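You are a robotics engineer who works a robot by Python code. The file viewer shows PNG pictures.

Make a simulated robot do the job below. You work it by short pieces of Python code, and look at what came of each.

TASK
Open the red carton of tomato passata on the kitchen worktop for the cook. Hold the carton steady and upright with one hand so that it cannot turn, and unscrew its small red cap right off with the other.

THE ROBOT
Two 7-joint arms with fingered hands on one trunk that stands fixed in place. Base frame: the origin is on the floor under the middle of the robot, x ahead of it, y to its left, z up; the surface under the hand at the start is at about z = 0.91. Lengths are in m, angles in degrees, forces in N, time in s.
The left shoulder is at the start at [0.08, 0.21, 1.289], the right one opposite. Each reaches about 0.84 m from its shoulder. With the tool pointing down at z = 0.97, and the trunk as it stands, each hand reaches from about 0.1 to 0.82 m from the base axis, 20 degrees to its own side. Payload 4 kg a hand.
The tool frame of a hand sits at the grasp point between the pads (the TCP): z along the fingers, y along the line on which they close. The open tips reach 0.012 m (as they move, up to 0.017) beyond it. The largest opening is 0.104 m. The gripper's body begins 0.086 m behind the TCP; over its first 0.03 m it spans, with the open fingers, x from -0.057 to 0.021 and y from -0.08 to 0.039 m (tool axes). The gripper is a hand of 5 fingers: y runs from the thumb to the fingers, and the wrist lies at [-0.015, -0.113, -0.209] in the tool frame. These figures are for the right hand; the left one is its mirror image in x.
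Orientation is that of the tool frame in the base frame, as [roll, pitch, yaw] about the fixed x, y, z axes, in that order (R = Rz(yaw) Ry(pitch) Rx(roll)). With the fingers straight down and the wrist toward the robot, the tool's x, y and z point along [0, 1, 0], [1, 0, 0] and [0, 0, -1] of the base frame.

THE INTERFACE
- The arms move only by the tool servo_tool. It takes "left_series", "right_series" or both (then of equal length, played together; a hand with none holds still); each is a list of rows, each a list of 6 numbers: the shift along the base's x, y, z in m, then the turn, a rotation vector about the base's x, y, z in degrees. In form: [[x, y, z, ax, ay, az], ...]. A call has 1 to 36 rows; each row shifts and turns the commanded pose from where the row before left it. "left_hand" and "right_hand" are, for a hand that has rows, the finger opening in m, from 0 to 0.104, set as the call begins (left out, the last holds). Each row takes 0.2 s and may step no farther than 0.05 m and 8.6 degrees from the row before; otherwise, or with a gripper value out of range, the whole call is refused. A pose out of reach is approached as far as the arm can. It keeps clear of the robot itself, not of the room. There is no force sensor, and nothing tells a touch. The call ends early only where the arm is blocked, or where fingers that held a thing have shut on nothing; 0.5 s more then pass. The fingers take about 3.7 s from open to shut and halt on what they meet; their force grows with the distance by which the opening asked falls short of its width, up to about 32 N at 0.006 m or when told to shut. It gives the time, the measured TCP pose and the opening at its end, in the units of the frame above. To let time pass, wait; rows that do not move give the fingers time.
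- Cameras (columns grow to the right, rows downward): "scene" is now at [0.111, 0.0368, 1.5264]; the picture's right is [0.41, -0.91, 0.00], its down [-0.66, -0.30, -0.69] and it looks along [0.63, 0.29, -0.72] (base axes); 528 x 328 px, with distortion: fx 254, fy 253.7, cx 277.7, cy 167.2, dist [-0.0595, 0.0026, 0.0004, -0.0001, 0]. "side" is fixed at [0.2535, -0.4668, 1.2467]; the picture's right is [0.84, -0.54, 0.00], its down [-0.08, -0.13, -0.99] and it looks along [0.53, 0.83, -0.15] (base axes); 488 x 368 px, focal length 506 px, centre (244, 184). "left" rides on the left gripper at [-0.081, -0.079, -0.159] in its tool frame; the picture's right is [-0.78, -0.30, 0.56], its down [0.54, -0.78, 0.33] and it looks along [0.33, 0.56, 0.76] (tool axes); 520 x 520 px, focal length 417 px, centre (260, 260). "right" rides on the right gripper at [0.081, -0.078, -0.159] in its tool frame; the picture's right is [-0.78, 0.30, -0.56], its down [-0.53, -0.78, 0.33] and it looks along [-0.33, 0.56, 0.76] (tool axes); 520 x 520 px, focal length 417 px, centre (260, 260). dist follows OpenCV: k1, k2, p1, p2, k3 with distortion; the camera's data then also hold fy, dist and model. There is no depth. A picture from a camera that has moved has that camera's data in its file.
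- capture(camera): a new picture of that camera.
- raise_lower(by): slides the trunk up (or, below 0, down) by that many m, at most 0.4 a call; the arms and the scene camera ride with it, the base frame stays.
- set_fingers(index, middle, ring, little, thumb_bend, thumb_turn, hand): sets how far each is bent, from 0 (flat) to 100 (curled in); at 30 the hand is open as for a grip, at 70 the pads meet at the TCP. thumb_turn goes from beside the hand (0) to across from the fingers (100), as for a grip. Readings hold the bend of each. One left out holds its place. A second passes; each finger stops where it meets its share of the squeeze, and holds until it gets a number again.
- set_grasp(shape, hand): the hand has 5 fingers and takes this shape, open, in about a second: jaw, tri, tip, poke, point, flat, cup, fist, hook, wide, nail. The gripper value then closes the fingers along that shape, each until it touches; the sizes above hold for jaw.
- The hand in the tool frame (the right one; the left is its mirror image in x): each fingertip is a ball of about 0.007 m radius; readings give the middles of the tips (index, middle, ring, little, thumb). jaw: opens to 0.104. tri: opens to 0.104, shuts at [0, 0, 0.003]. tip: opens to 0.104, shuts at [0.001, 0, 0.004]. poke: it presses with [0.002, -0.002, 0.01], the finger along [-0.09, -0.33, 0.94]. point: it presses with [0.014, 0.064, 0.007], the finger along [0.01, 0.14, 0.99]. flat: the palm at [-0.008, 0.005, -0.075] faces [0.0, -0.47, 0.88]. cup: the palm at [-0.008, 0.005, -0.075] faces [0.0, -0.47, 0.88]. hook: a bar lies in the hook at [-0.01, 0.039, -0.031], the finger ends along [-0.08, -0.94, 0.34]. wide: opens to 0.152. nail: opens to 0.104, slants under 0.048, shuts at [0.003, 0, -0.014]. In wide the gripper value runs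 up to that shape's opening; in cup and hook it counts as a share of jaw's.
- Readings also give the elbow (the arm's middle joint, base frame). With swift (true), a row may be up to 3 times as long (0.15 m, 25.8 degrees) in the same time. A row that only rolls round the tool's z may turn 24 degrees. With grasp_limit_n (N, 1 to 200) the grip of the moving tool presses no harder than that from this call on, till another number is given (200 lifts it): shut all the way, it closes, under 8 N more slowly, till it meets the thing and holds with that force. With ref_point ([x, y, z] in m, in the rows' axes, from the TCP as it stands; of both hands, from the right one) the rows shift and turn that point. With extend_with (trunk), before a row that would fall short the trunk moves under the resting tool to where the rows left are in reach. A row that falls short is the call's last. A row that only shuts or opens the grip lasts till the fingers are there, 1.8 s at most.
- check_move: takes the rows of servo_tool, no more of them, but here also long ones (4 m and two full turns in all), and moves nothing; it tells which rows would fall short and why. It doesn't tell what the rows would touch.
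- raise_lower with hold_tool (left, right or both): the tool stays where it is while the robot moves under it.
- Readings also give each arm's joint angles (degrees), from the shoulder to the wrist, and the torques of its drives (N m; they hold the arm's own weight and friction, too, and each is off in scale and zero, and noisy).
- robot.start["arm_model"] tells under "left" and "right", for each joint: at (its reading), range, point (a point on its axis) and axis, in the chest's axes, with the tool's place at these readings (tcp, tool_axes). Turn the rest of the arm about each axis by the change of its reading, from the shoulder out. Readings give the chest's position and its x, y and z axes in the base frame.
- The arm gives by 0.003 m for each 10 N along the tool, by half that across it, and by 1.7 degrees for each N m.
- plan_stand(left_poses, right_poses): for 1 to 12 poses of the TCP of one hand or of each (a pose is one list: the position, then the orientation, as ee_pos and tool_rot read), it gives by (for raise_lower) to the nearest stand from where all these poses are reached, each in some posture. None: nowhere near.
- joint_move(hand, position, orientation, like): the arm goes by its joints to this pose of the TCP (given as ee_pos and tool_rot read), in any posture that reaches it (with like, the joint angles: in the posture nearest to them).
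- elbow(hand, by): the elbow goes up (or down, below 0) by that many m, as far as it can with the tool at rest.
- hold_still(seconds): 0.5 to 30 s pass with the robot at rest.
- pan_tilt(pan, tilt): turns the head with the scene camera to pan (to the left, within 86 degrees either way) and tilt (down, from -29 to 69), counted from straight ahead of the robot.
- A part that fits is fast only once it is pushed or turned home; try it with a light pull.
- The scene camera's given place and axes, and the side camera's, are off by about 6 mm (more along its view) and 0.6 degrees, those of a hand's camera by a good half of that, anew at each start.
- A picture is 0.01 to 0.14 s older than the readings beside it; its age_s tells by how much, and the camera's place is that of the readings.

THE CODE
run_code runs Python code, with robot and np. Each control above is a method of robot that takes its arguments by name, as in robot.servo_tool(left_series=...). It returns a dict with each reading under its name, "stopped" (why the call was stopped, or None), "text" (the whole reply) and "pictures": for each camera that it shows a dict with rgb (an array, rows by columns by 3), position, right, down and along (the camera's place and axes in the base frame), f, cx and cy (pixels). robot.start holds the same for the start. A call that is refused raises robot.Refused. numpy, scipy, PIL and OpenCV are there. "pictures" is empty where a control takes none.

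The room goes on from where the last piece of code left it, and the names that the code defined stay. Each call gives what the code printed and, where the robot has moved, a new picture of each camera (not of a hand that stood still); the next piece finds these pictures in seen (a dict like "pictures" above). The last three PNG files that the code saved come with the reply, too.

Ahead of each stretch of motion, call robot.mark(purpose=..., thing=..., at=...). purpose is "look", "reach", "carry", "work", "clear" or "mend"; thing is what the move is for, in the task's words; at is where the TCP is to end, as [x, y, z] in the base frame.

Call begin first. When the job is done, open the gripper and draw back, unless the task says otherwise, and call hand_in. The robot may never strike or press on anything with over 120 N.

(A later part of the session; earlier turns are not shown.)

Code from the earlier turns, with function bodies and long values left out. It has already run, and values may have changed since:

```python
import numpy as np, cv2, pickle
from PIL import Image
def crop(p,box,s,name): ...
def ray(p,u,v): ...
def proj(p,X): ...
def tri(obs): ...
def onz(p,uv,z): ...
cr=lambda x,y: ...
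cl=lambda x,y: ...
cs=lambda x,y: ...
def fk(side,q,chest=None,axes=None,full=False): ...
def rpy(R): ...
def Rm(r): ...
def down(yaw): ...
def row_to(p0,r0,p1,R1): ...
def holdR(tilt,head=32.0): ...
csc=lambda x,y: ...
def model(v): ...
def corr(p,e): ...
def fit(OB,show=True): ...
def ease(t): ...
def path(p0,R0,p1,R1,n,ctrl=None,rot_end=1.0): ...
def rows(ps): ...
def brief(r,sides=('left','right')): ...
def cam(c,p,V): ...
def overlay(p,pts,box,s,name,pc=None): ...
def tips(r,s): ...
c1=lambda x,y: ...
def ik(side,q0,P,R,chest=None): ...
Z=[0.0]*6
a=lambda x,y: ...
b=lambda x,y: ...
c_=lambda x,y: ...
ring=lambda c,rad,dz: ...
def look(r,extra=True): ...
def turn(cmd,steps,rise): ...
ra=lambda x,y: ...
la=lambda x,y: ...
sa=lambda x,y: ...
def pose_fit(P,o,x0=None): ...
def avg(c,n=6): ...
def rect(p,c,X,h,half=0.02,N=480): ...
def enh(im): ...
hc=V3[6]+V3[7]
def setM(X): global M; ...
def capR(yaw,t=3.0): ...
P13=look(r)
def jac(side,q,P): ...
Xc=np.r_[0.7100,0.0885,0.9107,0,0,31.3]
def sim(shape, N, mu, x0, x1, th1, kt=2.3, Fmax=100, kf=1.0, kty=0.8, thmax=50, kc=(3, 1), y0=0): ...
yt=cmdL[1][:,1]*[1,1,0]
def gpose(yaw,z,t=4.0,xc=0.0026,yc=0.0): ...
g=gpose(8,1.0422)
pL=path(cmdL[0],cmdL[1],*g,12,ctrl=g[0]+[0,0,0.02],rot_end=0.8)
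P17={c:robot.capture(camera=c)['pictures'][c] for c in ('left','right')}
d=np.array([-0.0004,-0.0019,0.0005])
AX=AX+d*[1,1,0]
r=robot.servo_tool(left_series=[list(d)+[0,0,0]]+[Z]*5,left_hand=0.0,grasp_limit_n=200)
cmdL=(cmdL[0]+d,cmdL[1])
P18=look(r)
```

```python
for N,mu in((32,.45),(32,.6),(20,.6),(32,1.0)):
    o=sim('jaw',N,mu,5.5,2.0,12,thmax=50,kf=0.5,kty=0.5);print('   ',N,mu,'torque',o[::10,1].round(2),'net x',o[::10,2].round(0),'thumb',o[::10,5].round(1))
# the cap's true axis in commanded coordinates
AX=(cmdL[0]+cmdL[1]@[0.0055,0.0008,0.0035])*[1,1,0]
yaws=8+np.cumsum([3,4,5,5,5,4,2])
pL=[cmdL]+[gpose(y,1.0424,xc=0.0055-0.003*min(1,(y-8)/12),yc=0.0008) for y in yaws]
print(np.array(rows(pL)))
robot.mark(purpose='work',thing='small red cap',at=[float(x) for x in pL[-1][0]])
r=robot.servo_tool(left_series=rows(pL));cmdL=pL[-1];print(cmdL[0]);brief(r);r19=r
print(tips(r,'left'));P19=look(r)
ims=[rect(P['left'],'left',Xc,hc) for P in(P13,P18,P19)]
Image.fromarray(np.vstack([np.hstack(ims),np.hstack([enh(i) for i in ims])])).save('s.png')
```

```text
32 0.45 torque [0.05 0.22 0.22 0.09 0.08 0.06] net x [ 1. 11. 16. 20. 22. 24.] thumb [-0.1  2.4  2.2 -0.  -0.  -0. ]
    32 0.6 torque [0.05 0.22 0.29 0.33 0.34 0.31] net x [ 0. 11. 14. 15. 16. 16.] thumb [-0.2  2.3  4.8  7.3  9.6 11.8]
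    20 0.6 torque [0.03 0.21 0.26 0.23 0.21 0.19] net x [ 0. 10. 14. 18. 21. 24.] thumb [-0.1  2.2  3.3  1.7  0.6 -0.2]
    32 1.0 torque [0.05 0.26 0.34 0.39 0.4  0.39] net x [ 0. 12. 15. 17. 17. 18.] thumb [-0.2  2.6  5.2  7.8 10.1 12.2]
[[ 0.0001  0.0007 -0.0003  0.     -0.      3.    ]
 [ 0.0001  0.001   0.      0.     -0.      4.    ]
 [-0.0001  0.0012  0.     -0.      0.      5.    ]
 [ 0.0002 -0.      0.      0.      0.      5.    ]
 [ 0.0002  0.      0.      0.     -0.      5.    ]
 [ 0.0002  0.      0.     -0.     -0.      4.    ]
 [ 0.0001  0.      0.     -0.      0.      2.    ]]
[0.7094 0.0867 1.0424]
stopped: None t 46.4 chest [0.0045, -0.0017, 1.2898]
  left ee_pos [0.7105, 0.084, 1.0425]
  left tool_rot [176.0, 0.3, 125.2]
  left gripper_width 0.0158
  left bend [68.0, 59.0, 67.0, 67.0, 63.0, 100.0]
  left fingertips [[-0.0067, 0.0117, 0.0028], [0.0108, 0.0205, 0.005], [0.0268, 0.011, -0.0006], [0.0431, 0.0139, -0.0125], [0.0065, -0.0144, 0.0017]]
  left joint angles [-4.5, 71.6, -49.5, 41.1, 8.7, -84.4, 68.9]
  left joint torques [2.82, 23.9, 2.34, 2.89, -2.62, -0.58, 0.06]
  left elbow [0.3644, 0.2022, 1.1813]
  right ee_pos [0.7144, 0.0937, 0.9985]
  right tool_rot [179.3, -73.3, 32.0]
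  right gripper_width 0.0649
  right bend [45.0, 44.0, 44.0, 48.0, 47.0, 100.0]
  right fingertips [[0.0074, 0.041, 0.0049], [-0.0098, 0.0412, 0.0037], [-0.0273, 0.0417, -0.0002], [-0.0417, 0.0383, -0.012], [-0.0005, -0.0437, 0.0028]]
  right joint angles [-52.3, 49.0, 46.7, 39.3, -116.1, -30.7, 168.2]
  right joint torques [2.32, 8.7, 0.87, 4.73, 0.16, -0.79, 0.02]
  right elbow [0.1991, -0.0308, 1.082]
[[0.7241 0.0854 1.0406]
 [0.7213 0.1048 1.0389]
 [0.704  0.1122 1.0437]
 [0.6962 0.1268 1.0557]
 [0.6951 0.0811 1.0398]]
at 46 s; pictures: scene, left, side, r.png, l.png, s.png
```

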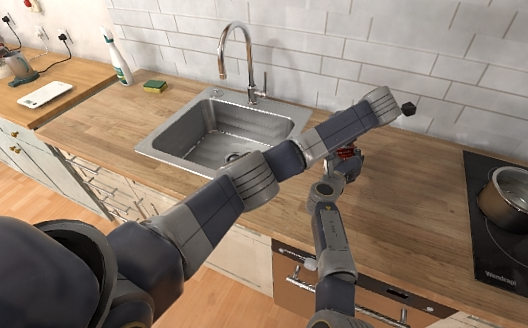

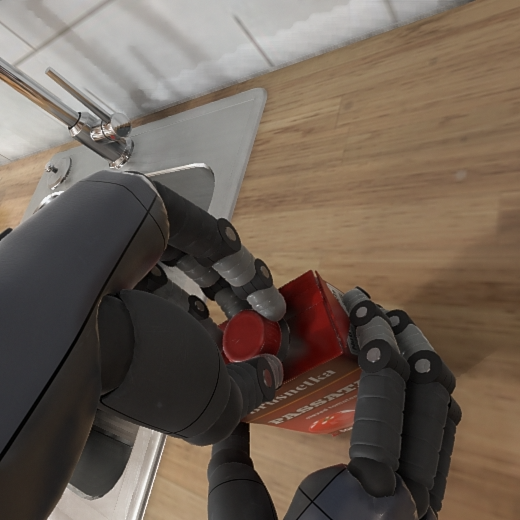

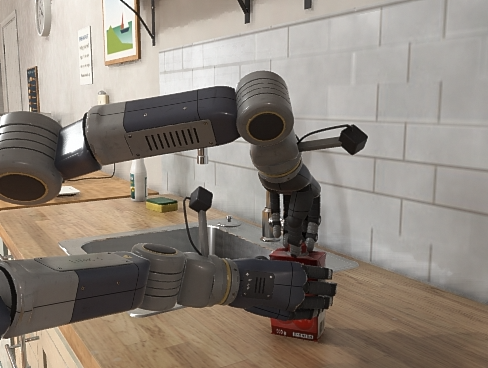

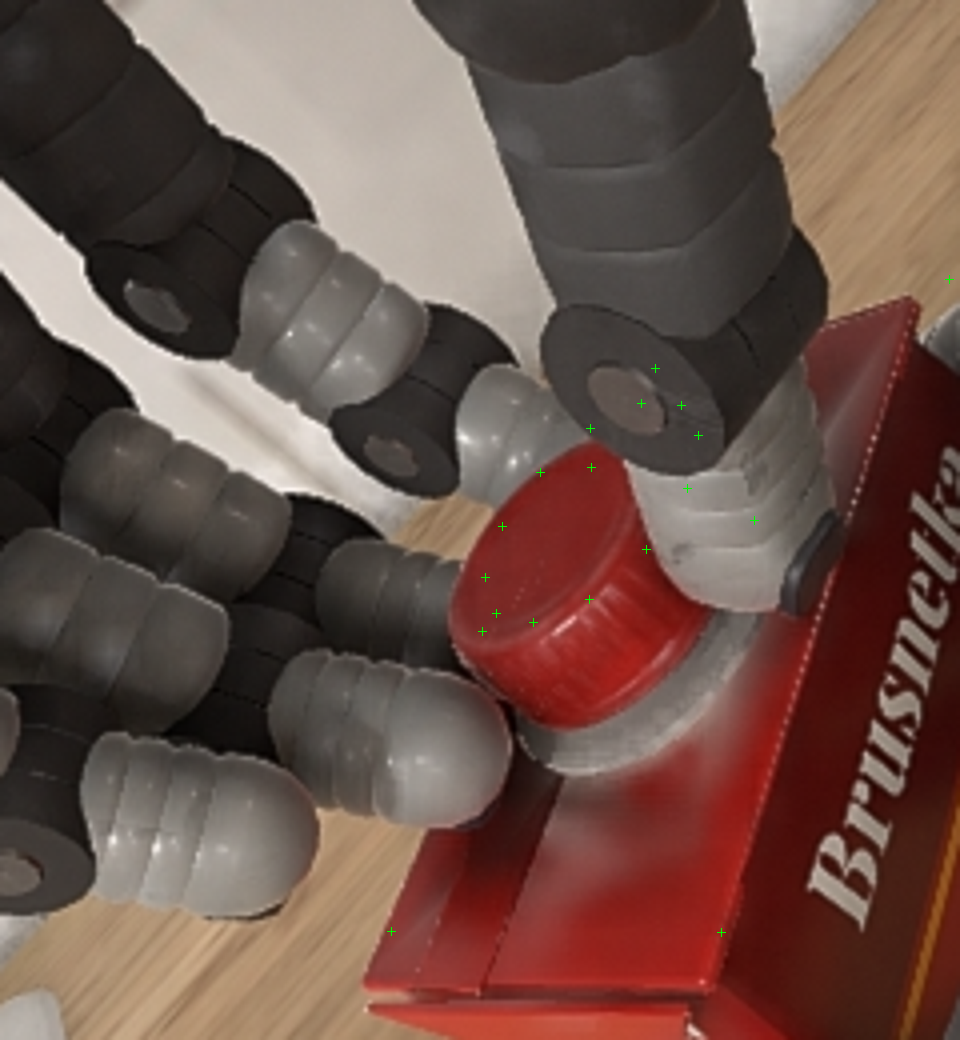

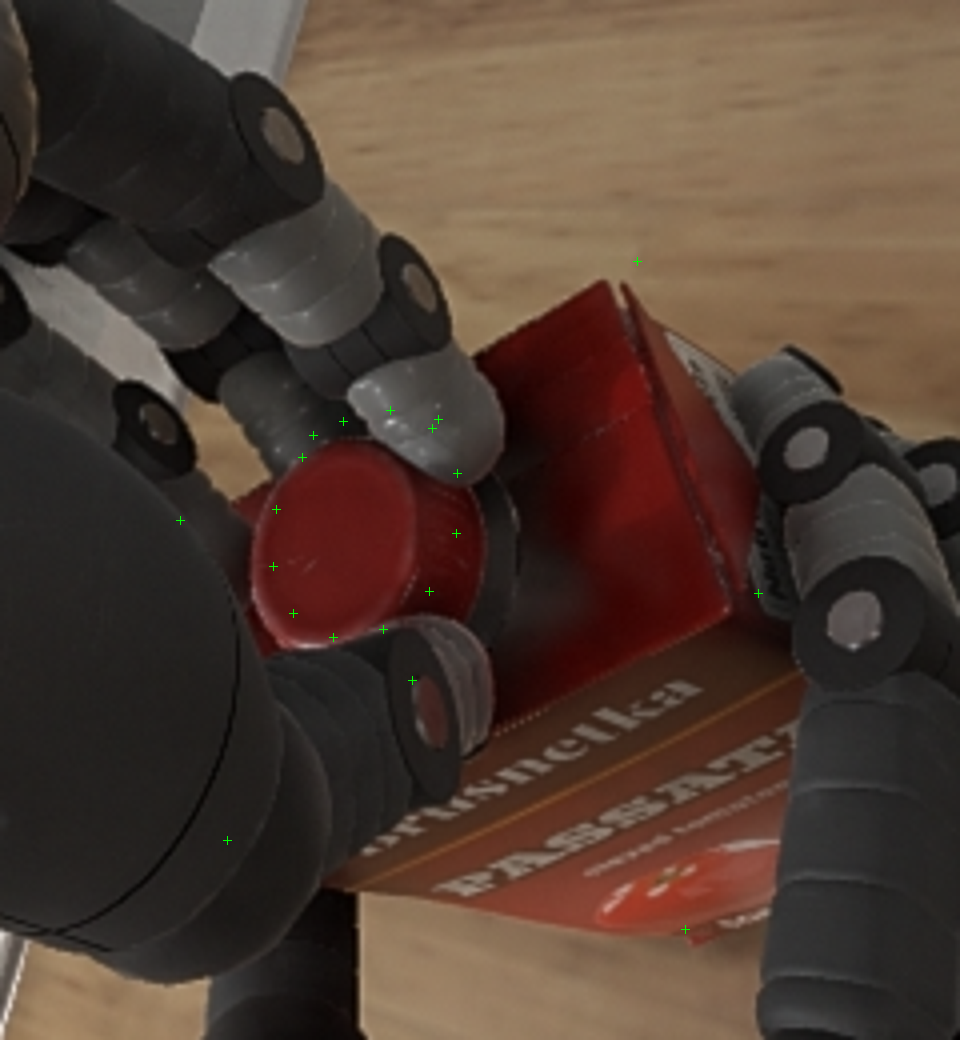

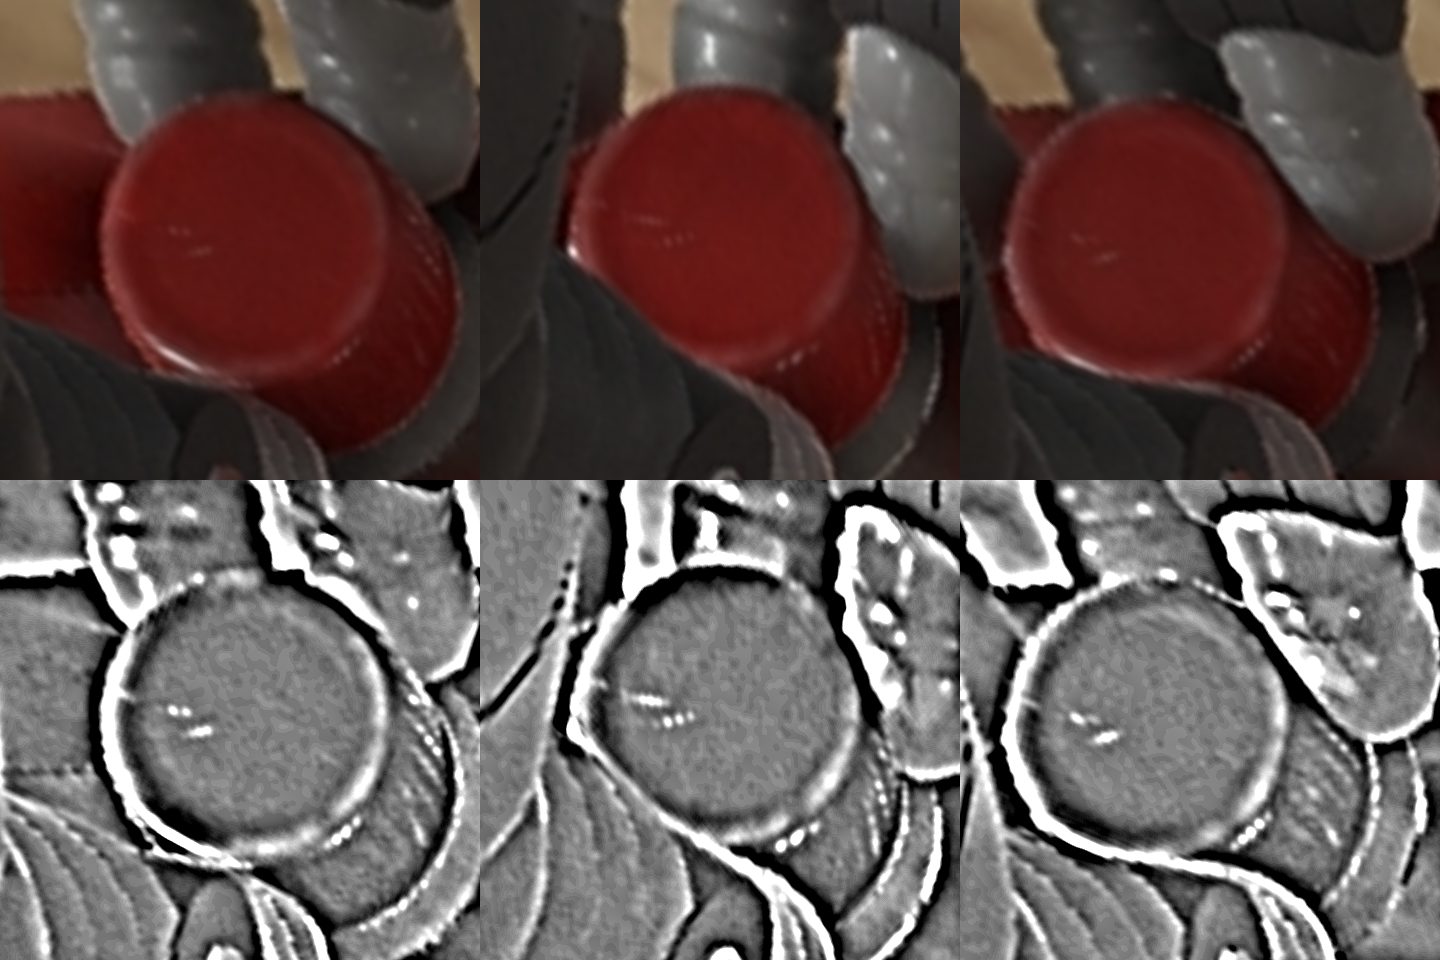

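```python
yaws=36+np.cumsum([3,4,4,2])
pL=[cmdL]+[gpose(y,1.0424,xc=0.0025+0.001*(y-36)/13,yc=0.0008) for y in yaws]
r=robot.servo_tool(left_series=rows(pL));cmdL=pL[-1];print(cmdL[0]);brief(r);r20=r
print(tips(r,'left'));P20=look(r)
ims=[rect(P['left'],'left',Xc,hc) for P in(P18,P19,P20)]
Image.fromarray(np.vstack([np.hstack(ims),np.hstack([enh(i) for i in ims])])).save('s.png')
```

```text
[0.7107 0.0863 1.0424]
stopped: None t 47.7 chest [0.0035, -0.0012, 1.2908]
  left ee_pos [0.7133, 0.0879, 1.0449]
  left tool_rot [175.7, 0.1, 138.9]
  left gripper_width 0.0043
  left bend [69.0, 69.0, 71.0, 71.0, 74.0, 98.0]
  left fingertips [[-0.0035, 0.0091, 0.0038], [0.0091, 0.009, 0.0041], [0.0272, 0.0052, -0.0016], [0.0436, 0.0062, -0.0119], [-0.0104, 0.0064, -0.0041]]
  left joint angles [-11.8, 77.0, -48.1, 25.7, 6.1, -86.6, 79.2]
  left joint torques [-1.69, 20.6, 1.51, 4.99, 0.74, -1.01, -0.19]
  left elbow [0.3631, 0.1678, 1.2074]
  right ee_pos [0.7114, 0.0896, 0.9987]
  right tool_rot [-179.7, -73.5, 30.7]
  right gripper_width 0.0645
  right bend [45.0, 44.0, 44.0, 49.0, 47.0, 99.0]
  right fingertips [[0.0074, 0.041, 0.0049], [-0.0109, 0.0409, 0.0038], [-0.0278, 0.0407, -0.0002], [-0.0422, 0.0363, -0.0118], [0.0013, -0.0431, 0.003]]
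  right joint angles [-52.9, 48.5, 47.2, 40.3, -115.6, -30.8, 168.0]
  right joint torques [1.17, 11.25, -0.92, 3.56, -0.13, 0.64, -0.13]
  right elbow [0.1974, -0.0271, 1.0786]
[[0.7221 0.0926 1.0418]
 [0.7125 0.1009 1.0415]
 [0.6961 0.1096 1.0468]
 [0.6839 0.1206 1.0572]
 [0.7251 0.0856 1.0495]]
at 48 s; pictures: scene, right, left, side, r.png, l.png, s.png
```

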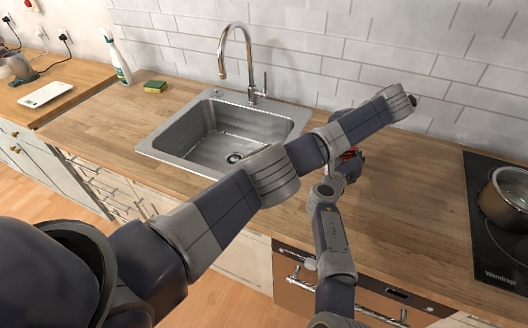

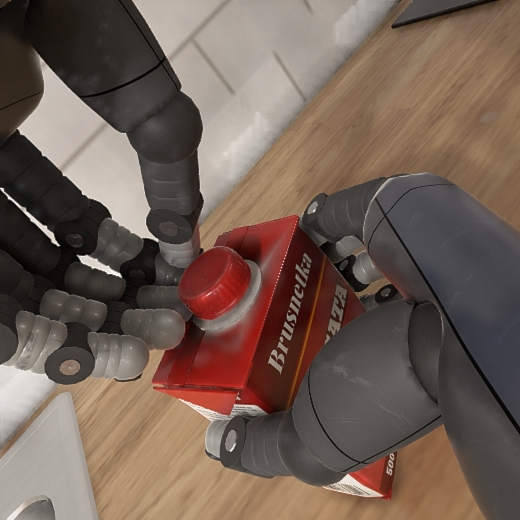

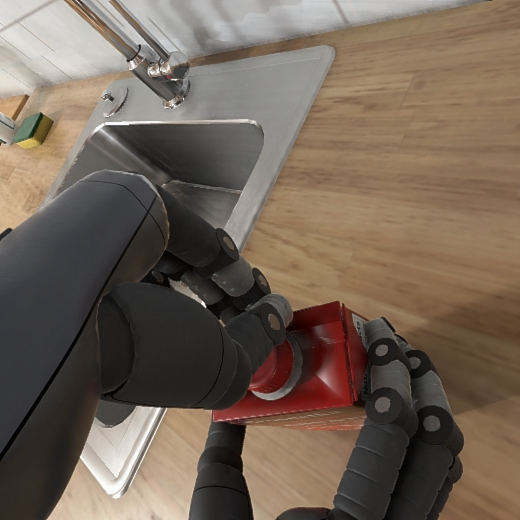

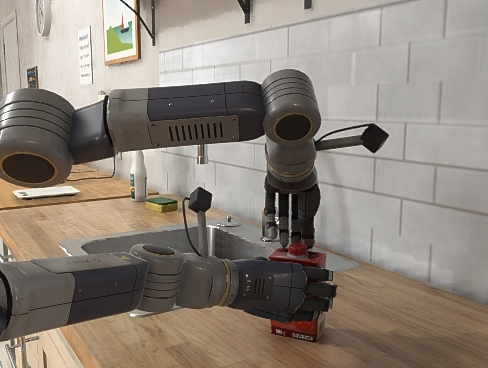

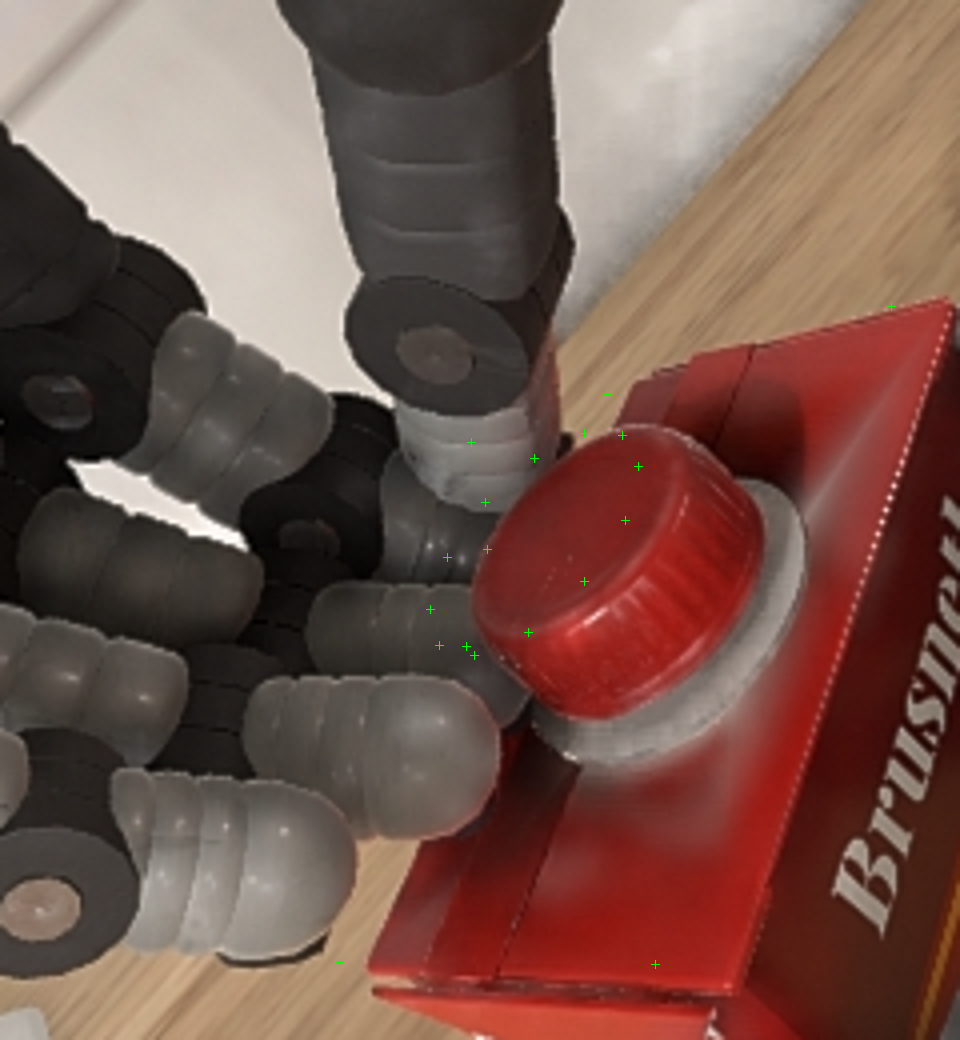

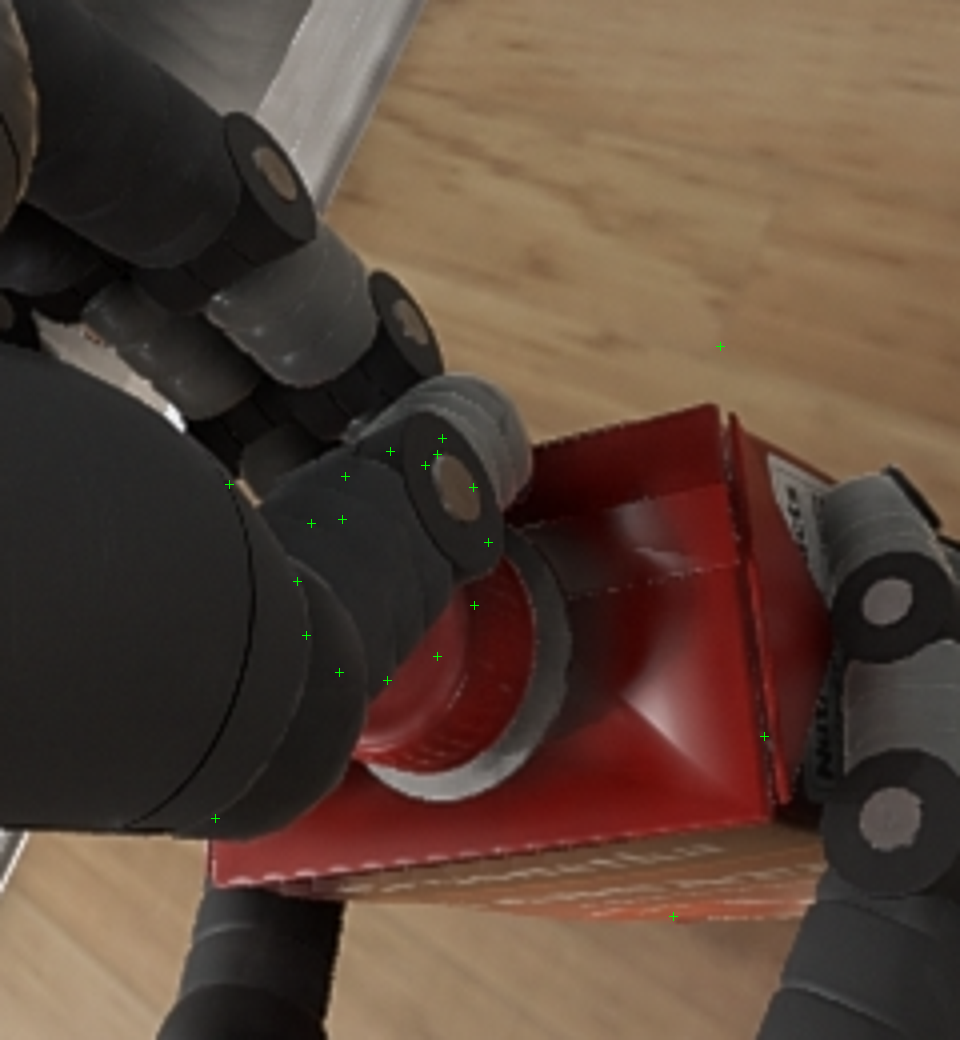

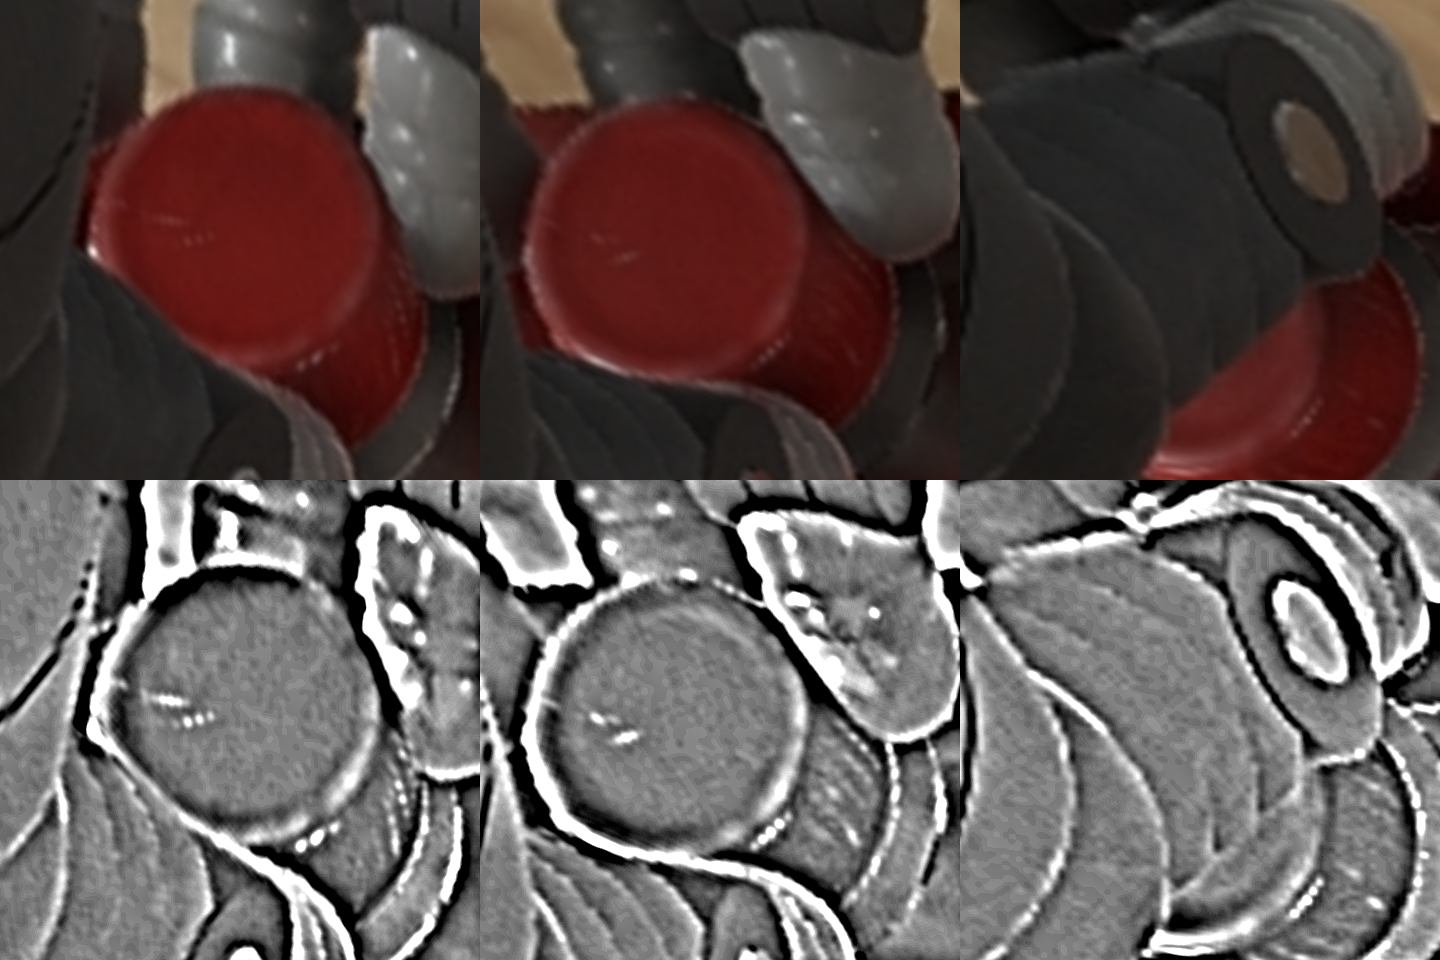

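```python
def sim2(shape,N,mu,x0,prog,kt=2.1,Fmax=100,kf=0.6,kty=0.8,kfx=8,kc=(1.6,1),y0=0):
    # prog: list of (turn deg, nominal cap x, thumb lead) waypoints
    rc=12.3;fx={'tri':[-8.9,8.9],'jaw':[-6,11.2],'tip':[0]}[shape];nf=len(fx)
    rb=np.array([6.9]*nf+[7.8]);R=rc+rb;kn=20.;ks=30.
    K=np.array([[kfx,kf]]*nf+[[kt,kty]])
    T0=np.array([[x,y0+np.sqrt((R[i]-N/nf/kn)**2-(x-x0)**2)] for i,x in enumerate(fx)]+[[0,y0-np.sqrt((R[-1]-N/kn)**2-x0**2)]])
    F0=np.array([[0,-N/nf]]*nf+[[0,N]]);T=T0.copy();c=np.array([x0,y0],float);ft=np.zeros(nf+1);out=[]
    d=T-c;ang=np.arctan2(d[:,1],d[:,0]);last=np.array([0,x0,0.])
    for w in [last]+[np.array(w,float) for w in prog]:
        ns=800
        for k in range(ns+500):
            s=min(1,(k+1)/ns);cur=last+(w-last)*s;dth=np.radians(w[0]-last[0])/ns if k<ns else 0
            d=T-c;L=np.hypot(*d.T);n=d/L[:,None];t=np.c_[-n[:,1],n[:,0]];a=np.arctan2(d[:,1],d[:,0])
            da=(a-ang+np.pi)%(2*np.pi)-np.pi;ang=a
            fn=np.maximum(0,kn*(R-L));ft=np.clip(ft+ks*(rc*dth-L*da),-mu*fn,mu*fn)
            Fc=fn[:,None]*n+ft[:,None]*t;Fs=F0-K*(T-T0);Fs[-1,0]=np.clip(Fs[-1,0]-kt*cur[2],-Fmax,Fmax)
            net=-Fc.sum(0);T=T+0.012*(Fc+Fs);c=c+0.008*(net-np.array(kc)*(c-[cur[1],y0]))
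        last=w;out.append((w[0],w[2],ft.sum()*rc/1000,net[0],c[0],T[-1,0],T[0,0],ft[-1]/max(fn[-1],1e-6),ft[0]/max(fn[0],1e-6)))
    return np.array(out)
print('cols: turn lead torque netx capx thumbx indexx  thumb_fric index_fric')
print('last try (seen: 0.285, 7, 8, 6.5, -6.7)')
for N,mu in((32,.6),(32,.8),(18,1.0)): print(N,mu,'\n',sim2('jaw',N,mu,5.5,[(12,2.5,0),(28,2.5,0),(41,3.5,0)])[2:].round(2))
for x0 in(-3,-1.3,0.5):
  for N,mu in((32,.6),(18,1.0)):
    print('x0',x0,N,mu);print(sim2('jaw',N,mu,x0,[(15,x0+1,0),(30,x0+2.5,0),(48,x0+4,0),(48,x0+4,3.7),(48,x0+4,6.4),(48,x0+4,9),(48,x0+4,12)])[1:].round(2))
```

```text
cols: turn lead torque netx capx thumbx indexx  thumb_fric index_fric
last try (seen: 0.285, 7, 8, 6.5, -6.7)
32 0.6 
 [[28.    0.    0.27  7.94  7.46  7.34 -8.08  0.49 -0.15]
 [41.    0.    0.29  7.08  7.93 10.52 -8.71  0.51 -0.13]]
32 0.8 
 [[28.    0.    0.3   8.36  7.72  7.59 -7.72  0.51 -0.23]
 [41.    0.    0.33  7.61  8.26 10.83 -8.35  0.53 -0.18]]
18 1.0 
 [[28.    0.    0.33  7.63  7.27  7.18 -7.96  0.85  0.18]
 [41.    0.    0.4   6.88  7.8  10.35 -8.6   0.96  0.18]]
x0 -3 32 0.6
[[ 15.     0.     0.18  -0.26  -2.16   4.02  -7.93  -0.08   0.5 ]
 [ 30.     0.     0.27   0.32  -0.3    8.64  -8.84   0.02   0.57]
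 [ 48.     0.     0.32   1.2    1.75  13.65  -9.77   0.06   0.51]
 [ 48.     3.7    0.43  -0.13   0.92  12.6  -10.39   0.16   0.58]
 [ 48.     6.4    0.15 -13.13  -7.21   4.94  -7.33   0.05   0.55]
 [ 48.     9.     0.17 -16.34  -9.21   2.89  -7.08   0.08   0.6 ]
 [ 48.    12.     0.16 -20.76 -11.97   0.11  -6.58   0.09   0.6 ]]
x0 -3 18 1.0
[[ 15.     0.     0.22   0.94  -1.41   4.57  -7.28   0.18   0.64]
 [ 30.     0.     0.36   1.23   0.27   8.98  -8.3    0.38   0.87]
 [ 48.     0.     0.47   1.69   2.06  13.72  -9.42   0.43   0.81]
 [ 48.     3.7    0.58   0.43   1.27  12.7  -10.02   0.53   0.87]
 [ 48.     6.4    0.65  -0.53   0.67  11.94 -10.47   0.59   0.91]
 [ 48.     9.     0.73  -1.45   0.1   11.21 -10.9    0.64   0.95]
 [ 48.    12.     0.81  -2.5   -0.56  10.37 -11.41   0.7    0.98]]
x0 -1.3 32 0.6
[[ 15.     0.     0.18   0.48   0.     4.42  -7.53   0.04   0.26]
 [ 30.     0.     0.27   0.72   1.65   8.96  -8.49   0.14   0.37]
 [ 48.     0.     0.32   0.96   3.3   13.8   -9.53   0.16   0.37]
 [ 48.     3.7    0.43  -0.37   2.47  12.74 -10.15   0.26   0.44]
 [ 48.     6.4    0.5   -1.38   1.84  11.95 -10.62   0.33   0.48]
 [ 48.     9.     0.58  -2.36   1.23  11.19 -11.08   0.39   0.52]
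 [ 48.    12.     0.67  -3.48   0.52  10.31 -11.61   0.45   0.57]]
x0 -1.3 18 1.0
[[ 15.     0.     0.22   1.09   0.38   4.67  -7.16   0.29   0.46]
 [ 30.     0.     0.36   1.18   1.94   9.06  -8.16   0.49   0.68]
 [ 48.     0.     0.47   1.32   3.53  13.79  -9.25   0.54   0.65]
 [ 48.     3.7    0.57   0.04   2.72  12.77  -9.85   0.65   0.71]
 [ 48.     6.4    0.65  -0.93   2.12  12.01 -10.31   0.72   0.74]
 [ 48.     9.     0.72  -1.85   1.54  11.28 -10.74   0.78   0.77]
 [ 48.    12.     0.81  -2.92   0.88  10.44 -11.24   0.85   0.8 ]]
x0 0.5 32 0.6
[[ 15.     0.     0.18   0.84   2.02   4.56  -7.29   0.16   0.06]
 [ 30.     0.     0.27   0.79   3.5    9.03  -8.23   0.24   0.2 ]
 [ 48.     0.     0.32   0.62   4.89  13.8   -9.25   0.26   0.22]
 [ 48.     3.7    0.42  -0.73   4.05  12.74  -9.87   0.37   0.29]
 [ 48.     6.4    0.5   -1.75   3.41  11.95 -10.34   0.44   0.34]
 [ 48.     9.     0.57  -2.73   2.8   11.19 -10.79   0.51   0.38]
 [ 48.    12.     0.66  -3.86   2.09  10.31 -11.32   0.58   0.41]]
x0 0.5 18 1.0
[[ 15.     0.     0.22   1.21   2.26   4.72  -7.02   0.4    0.27]
 [ 30.     0.     0.36   1.08   3.67   9.06  -7.99   0.61   0.51]
 [ 48.     0.     0.46   0.86   5.04  13.74  -9.04   0.66   0.5 ]
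 [ 48.     3.7    0.56  -0.45   4.22  12.72  -9.64   0.79   0.55]
 [ 48.     6.4    0.64  -1.42   3.61  11.96 -10.09   0.87   0.58]
 [ 48.     9.     0.71  -2.36   3.03  11.22 -10.53   0.94   0.61]
 [ 48.    12.    -0.01   3.2    6.5  -12.03  -7.97   0.     0.69]]
at 48 s; pictures: none, as the robot has not moved
```

```python
yt=cmdL[1][:,1]*[1,1,0]
pL=path(cmdL[0],cmdL[1],cmdL[0]+0.004*yt+[0,0,0.019],capR(40,4),5,ctrl=cmdL[0]+0.012*yt+[0,0,0.003])
robot.mark(purpose='mend',thing='small red cap',at=[0.710,0.089,1.044])
r=robot.servo_tool(left_series=rows(pL));cmdL=pL[-1];print(cmdL[0]);brief(r,['left']);r21=r
if r['stopped']: cmdL=(np.array(r['left_ee_pos'])-[0.001,0,0.0013],Rm(r['left_tool_rot']))
assert r['left_ee_pos'][2]>1.057
AX=np.array([0.7088,0.0880,0])
g=gpose(-12,1.0424,xc=-0.0005)
pL=path(cmdL[0],cmdL[1],*g,11,ctrl=g[0]+[0,0,0.024],rot_end=0.92)
r=robot.servo_tool(left_series=rows(pL),left_hand=0.035);cmdL=pL[-1];print(cmdL[0]);brief(r);r22=r
print(tips(r,'left'));P22=look(r)
```

```text
[0.7134 0.0893 1.0614]
stopped: stopped in row 5 (left hand): the held thing left the tool; the commanded pose is now the measured one t 49.9 chest [0.0041, 0.001, 1.2888]
  left ee_pos [0.7146, 0.0903, 1.0604]
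  left tool_rot [176.2, -0.1, 130.2]
  left gripper_width 0.0021
  left bend [68.0, 71.0, 69.0, 71.0, 66.0, 100.0]
  left fingertips [[-0.0048, 0.0047, 0.0038], [0.0107, 0.004, 0.003], [0.0272, 0.0087, -0.0004], [0.0436, 0.0062, -0.0119], [-0.0022, -0.0082, 0.0009]]
  left joint angles [-6.8, 75.1, -47.8, 36.1, 7.6, -86.9, 70.9]
  left joint torques [0.5, 23.88, 1.94, 5.57, -1.23, 0.24, 0.02]
  left elbow [0.3658, 0.1911, 1.1969]
[0.7087 0.0885 1.0424]
stopped: None t 52.3 chest [0.0037, 0.0013, 1.2883]
  left ee_pos [0.7091, 0.0901, 1.044]
  left tool_rot [176.0, 0.2, 78.0]
  left gripper_width 0.0352
  left bend [56.0, 57.0, 56.0, 56.0, 55.0, 100.0]
  left fingertips [[-0.0054, 0.0247, 0.0049], [0.0107, 0.0253, 0.0033], [0.027, 0.0244, 0.0], [0.042, 0.027, -0.0124], [-0.0005, -0.0245, 0.0024]]
  left joint angles [10.8, 64.9, -46.2, 55.8, 31.8, -66.5, 16.4]
  left joint torques [0.22, 21.58, 3.83, 5.83, -0.44, 0.92, 0.02]
  left elbow [0.339, 0.2751, 1.1471]
  right ee_pos [0.7134, 0.0918, 0.997]
  right tool_rot [179.4, -73.1, 31.4]
  right gripper_width 0.0652
  right bend [44.0, 43.0, 44.0, 48.0, 47.0, 99.0]
  right fingertips [[0.0066, 0.0411, 0.0041], [-0.0109, 0.0409, 0.0038], [-0.0274, 0.0422, 0.0], [-0.042, 0.0379, -0.0114], [0.0011, -0.0418, 0.0033]]
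  right joint angles [-52.3, 49.2, 46.9, 39.3, -115.7, -31.2, 167.7]
  right joint torques [0.12, 11.51, -1.24, 4.81, -0.29, 0.13, -0.02]
  right elbow [0.2039, -0.0263, 1.0835]
[[0.7324 0.0796 1.0409]
 [0.7362 0.0953 1.0424]
 [0.7385 0.1115 1.0456]
 [0.7433 0.1258 1.0581]
 [0.6853 0.0946 1.0399]]
at 52 s; pictures: scene, right, left, side, r.png, l.png, s.png
```

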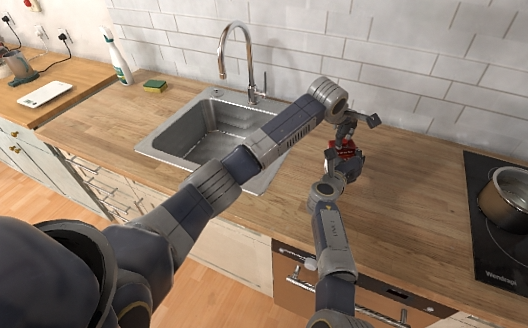

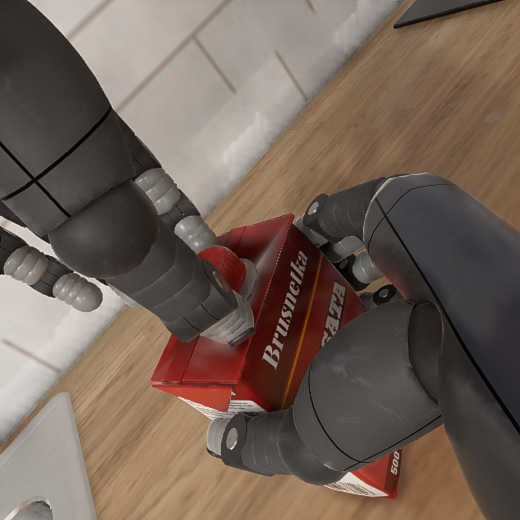

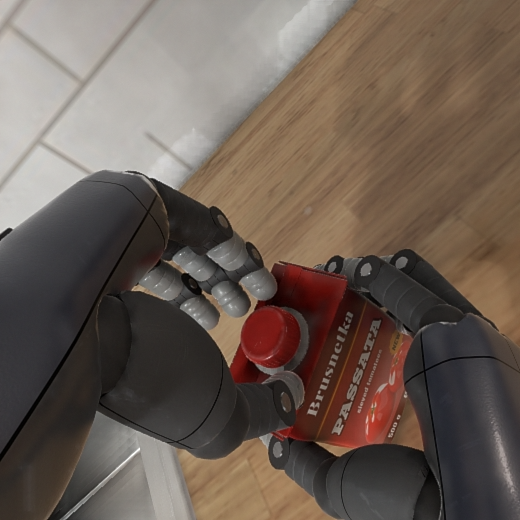

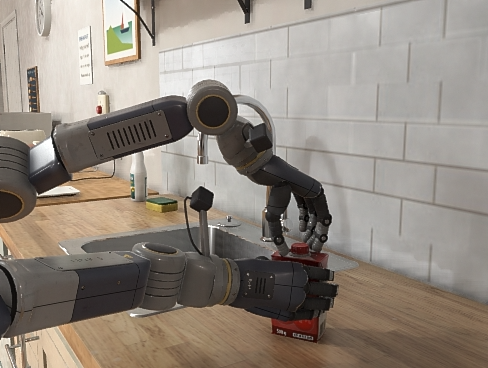

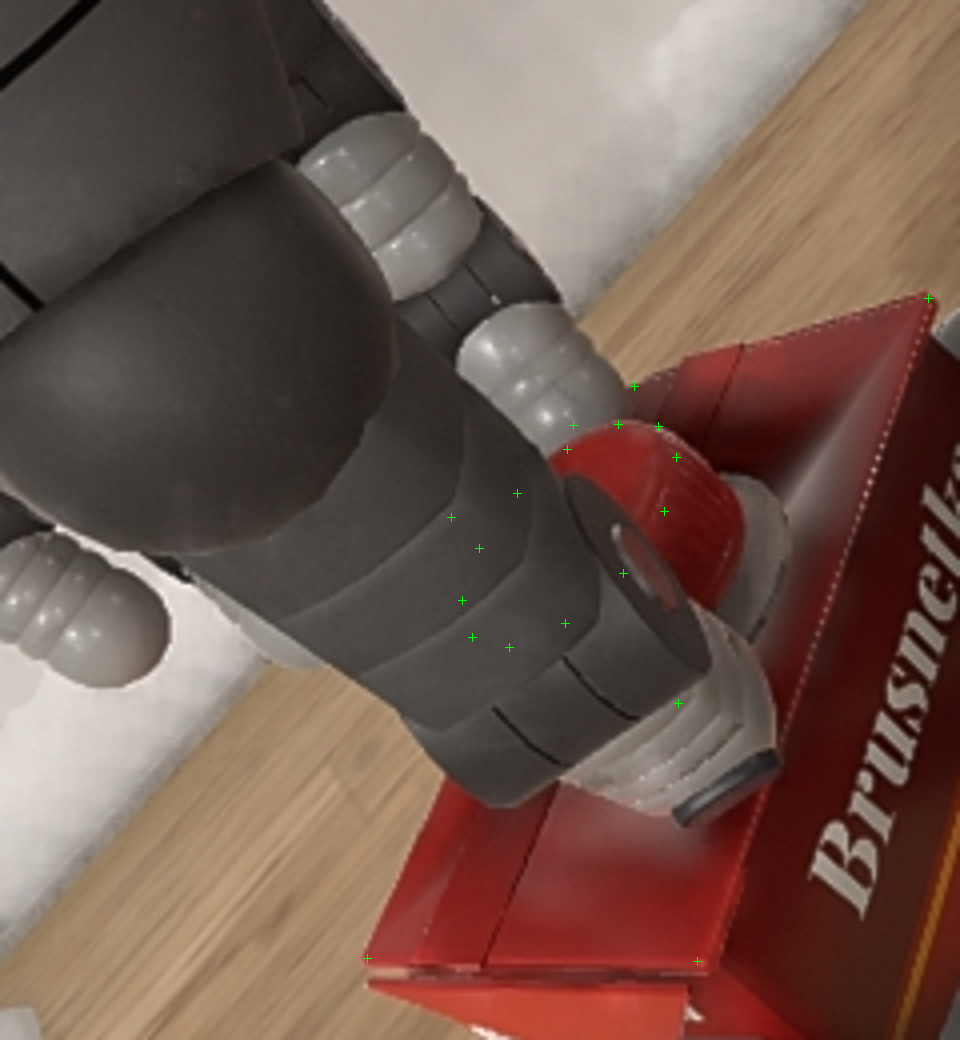

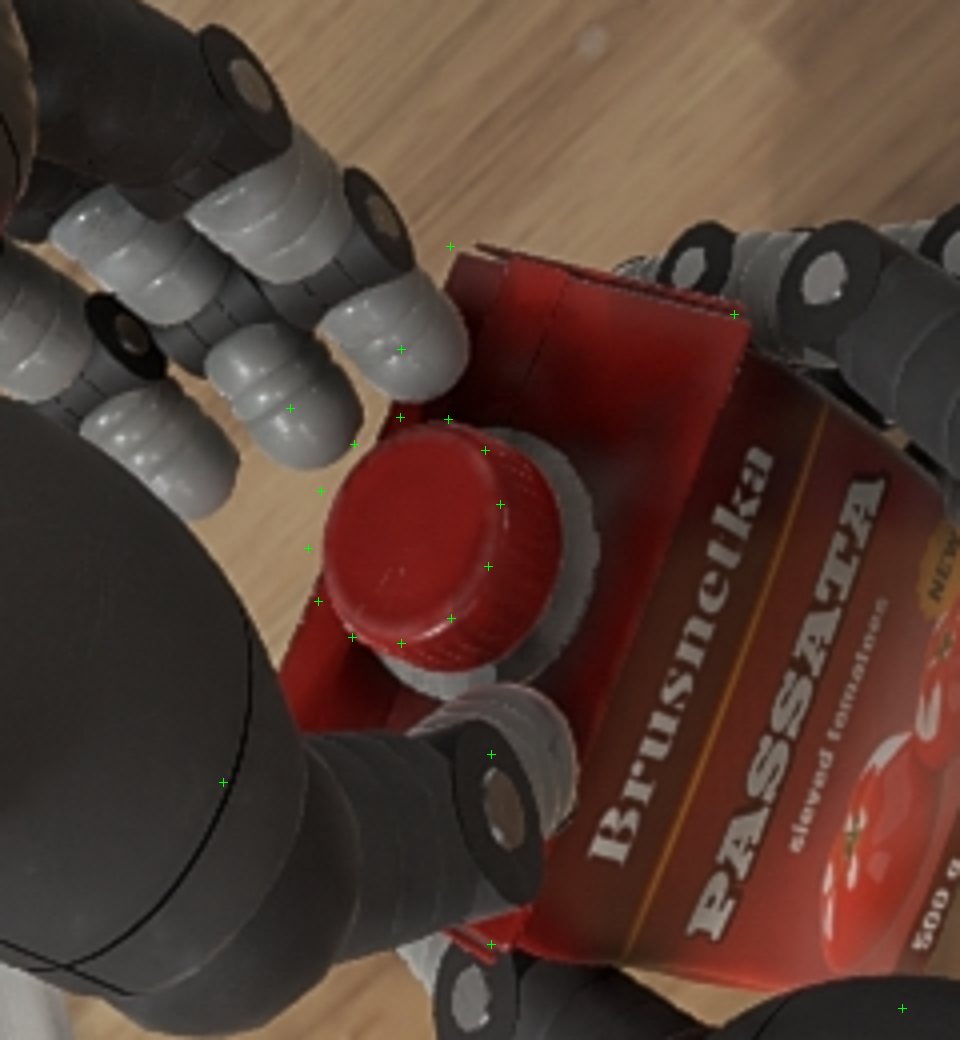

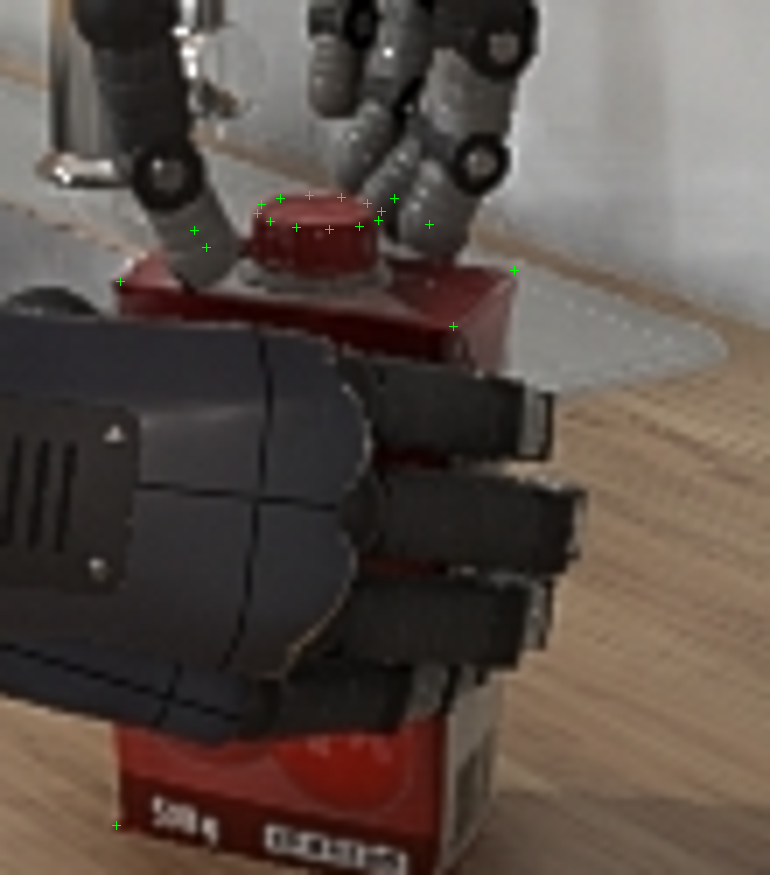

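```python
def cap_px(p,guess=(263,334)):
    # match the cap's outline against the last picture's
    tpl=P22['left']['rgb'][304:370,239:303].astype(np.float32);im=p['rgb'][284:392,215:325].astype(np.float32)
    f=lambda a:cv2.resize((a[...,0]-a[...,1])/(a.sum(2)+30),None,fx=4,fy=4,interpolation=cv2.INTER_CUBIC)
    g=lambda a:cv2.resize(a,None,fx=4,fy=4,interpolation=cv2.INTER_CUBIC)
    m=np.zeros((264,256),np.uint8);cv2.circle(m,(128,132),130,1,-1)
    s=cv2.matchTemplate(g(im),g(tpl),cv2.TM_CCORR_NORMED,mask=m);_,v,_,l=cv2.minMaxLoc(s)
    d=np.array([l[0]-96,l[1]-80]);return np.array([-2.1,-0.9])+np.linalg.solve([[-6.9,-2.6],[4.2,-7.7]],d),v
print(cap_px(P22['left']),cap_px(P17['left']))
d=cmdL[1]@[-0.0013,-0.0006,0]*[1,1,0]+[0,0,-0.0003]
robot.mark(purpose='reach',thing='small red cap',at=[0.709,0.089,1.044])
r=robot.servo_tool(left_series=[list(d/3)+[0,0,0]]*3);cmdL=(cmdL[0]+d,cmdL[1]);print(cmdL[0],r['left_ee_pos'],r['left_joint torques'])
xy,v=cap_px(robot.capture(camera='left')['pictures']['left']);print(xy,v)
if -1.6<xy[0]<1.0:
    r=robot.servo_tool(left_series=[Z]*3,left_hand=0.0,grasp_limit_n=200);brief(r);r23=r
print(tips(r,'left'));P23=look(r)
```

```text
(array([-2.1, -0.9]), 0.999998152256012) (array([ 0.9148, -1.5932]), 0.9841799736022949)
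[0.7078 0.0874 1.0421] [0.7081, 0.0872, 1.0438] [0.32, 21.5, 3.68, 6.15, -0.47, 0.87, 0.05]
[-0.0938 -0.455 ] 0.9962117075920105
stopped: None t 55.1 chest [0.0038, 0.001, 1.2883]
  left ee_pos [0.7083, 0.0865, 1.0423]
  left tool_rot [176.1, 0.3, 78.0]
  left gripper_width 0.0143
  left bend [63.0, 62.0, 69.0, 69.0, 63.0, 100.0]
  left fingertips [[-0.0052, 0.016, 0.0038], [0.0103, 0.0174, 0.0035], [0.0269, 0.009, 0.0006], [0.0433, 0.012, -0.0122], [-0.0012, -0.0161, 0.0021]]
  left joint angles [10.6, 64.7, -46.2, 56.0, 31.6, -66.6, 16.8]
  left joint torques [1.29, 23.43, 4.28, 5.16, -1.38, 0.96, -0.11]
  left elbow [0.3401, 0.2728, 1.1445]
  right ee_pos [0.7138, 0.0923, 0.9972]
  right tool_rot [179.2, -73.1, 31.7]
  right gripper_width 0.0652
  right bend [44.0, 44.0, 44.0, 48.0, 47.0, 99.0]
  right fingertips [[0.0062, 0.0402, 0.0036], [-0.0109, 0.0409, 0.0038], [-0.0274, 0.0422, 0.0], [-0.042, 0.0379, -0.0114], [-0.0004, -0.0424, 0.0026]]
  right joint angles [-52.2, 49.3, 46.9, 39.1, -115.8, -31.1, 167.7]
  right joint torques [0.42, 11.44, -0.58, 4.99, -0.22, -0.22, -0.05]
  right elbow [0.2022, -0.0293, 1.084]
[[0.7231 0.078  1.0396]
 [0.7277 0.0929 1.0399]
 [0.7227 0.1109 1.0422]
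 [0.7282 0.1266 1.0551]
 [0.6925 0.0886 1.0391]]
at 55 s; pictures: scene, left, side, r.png, l.png, s.png
```

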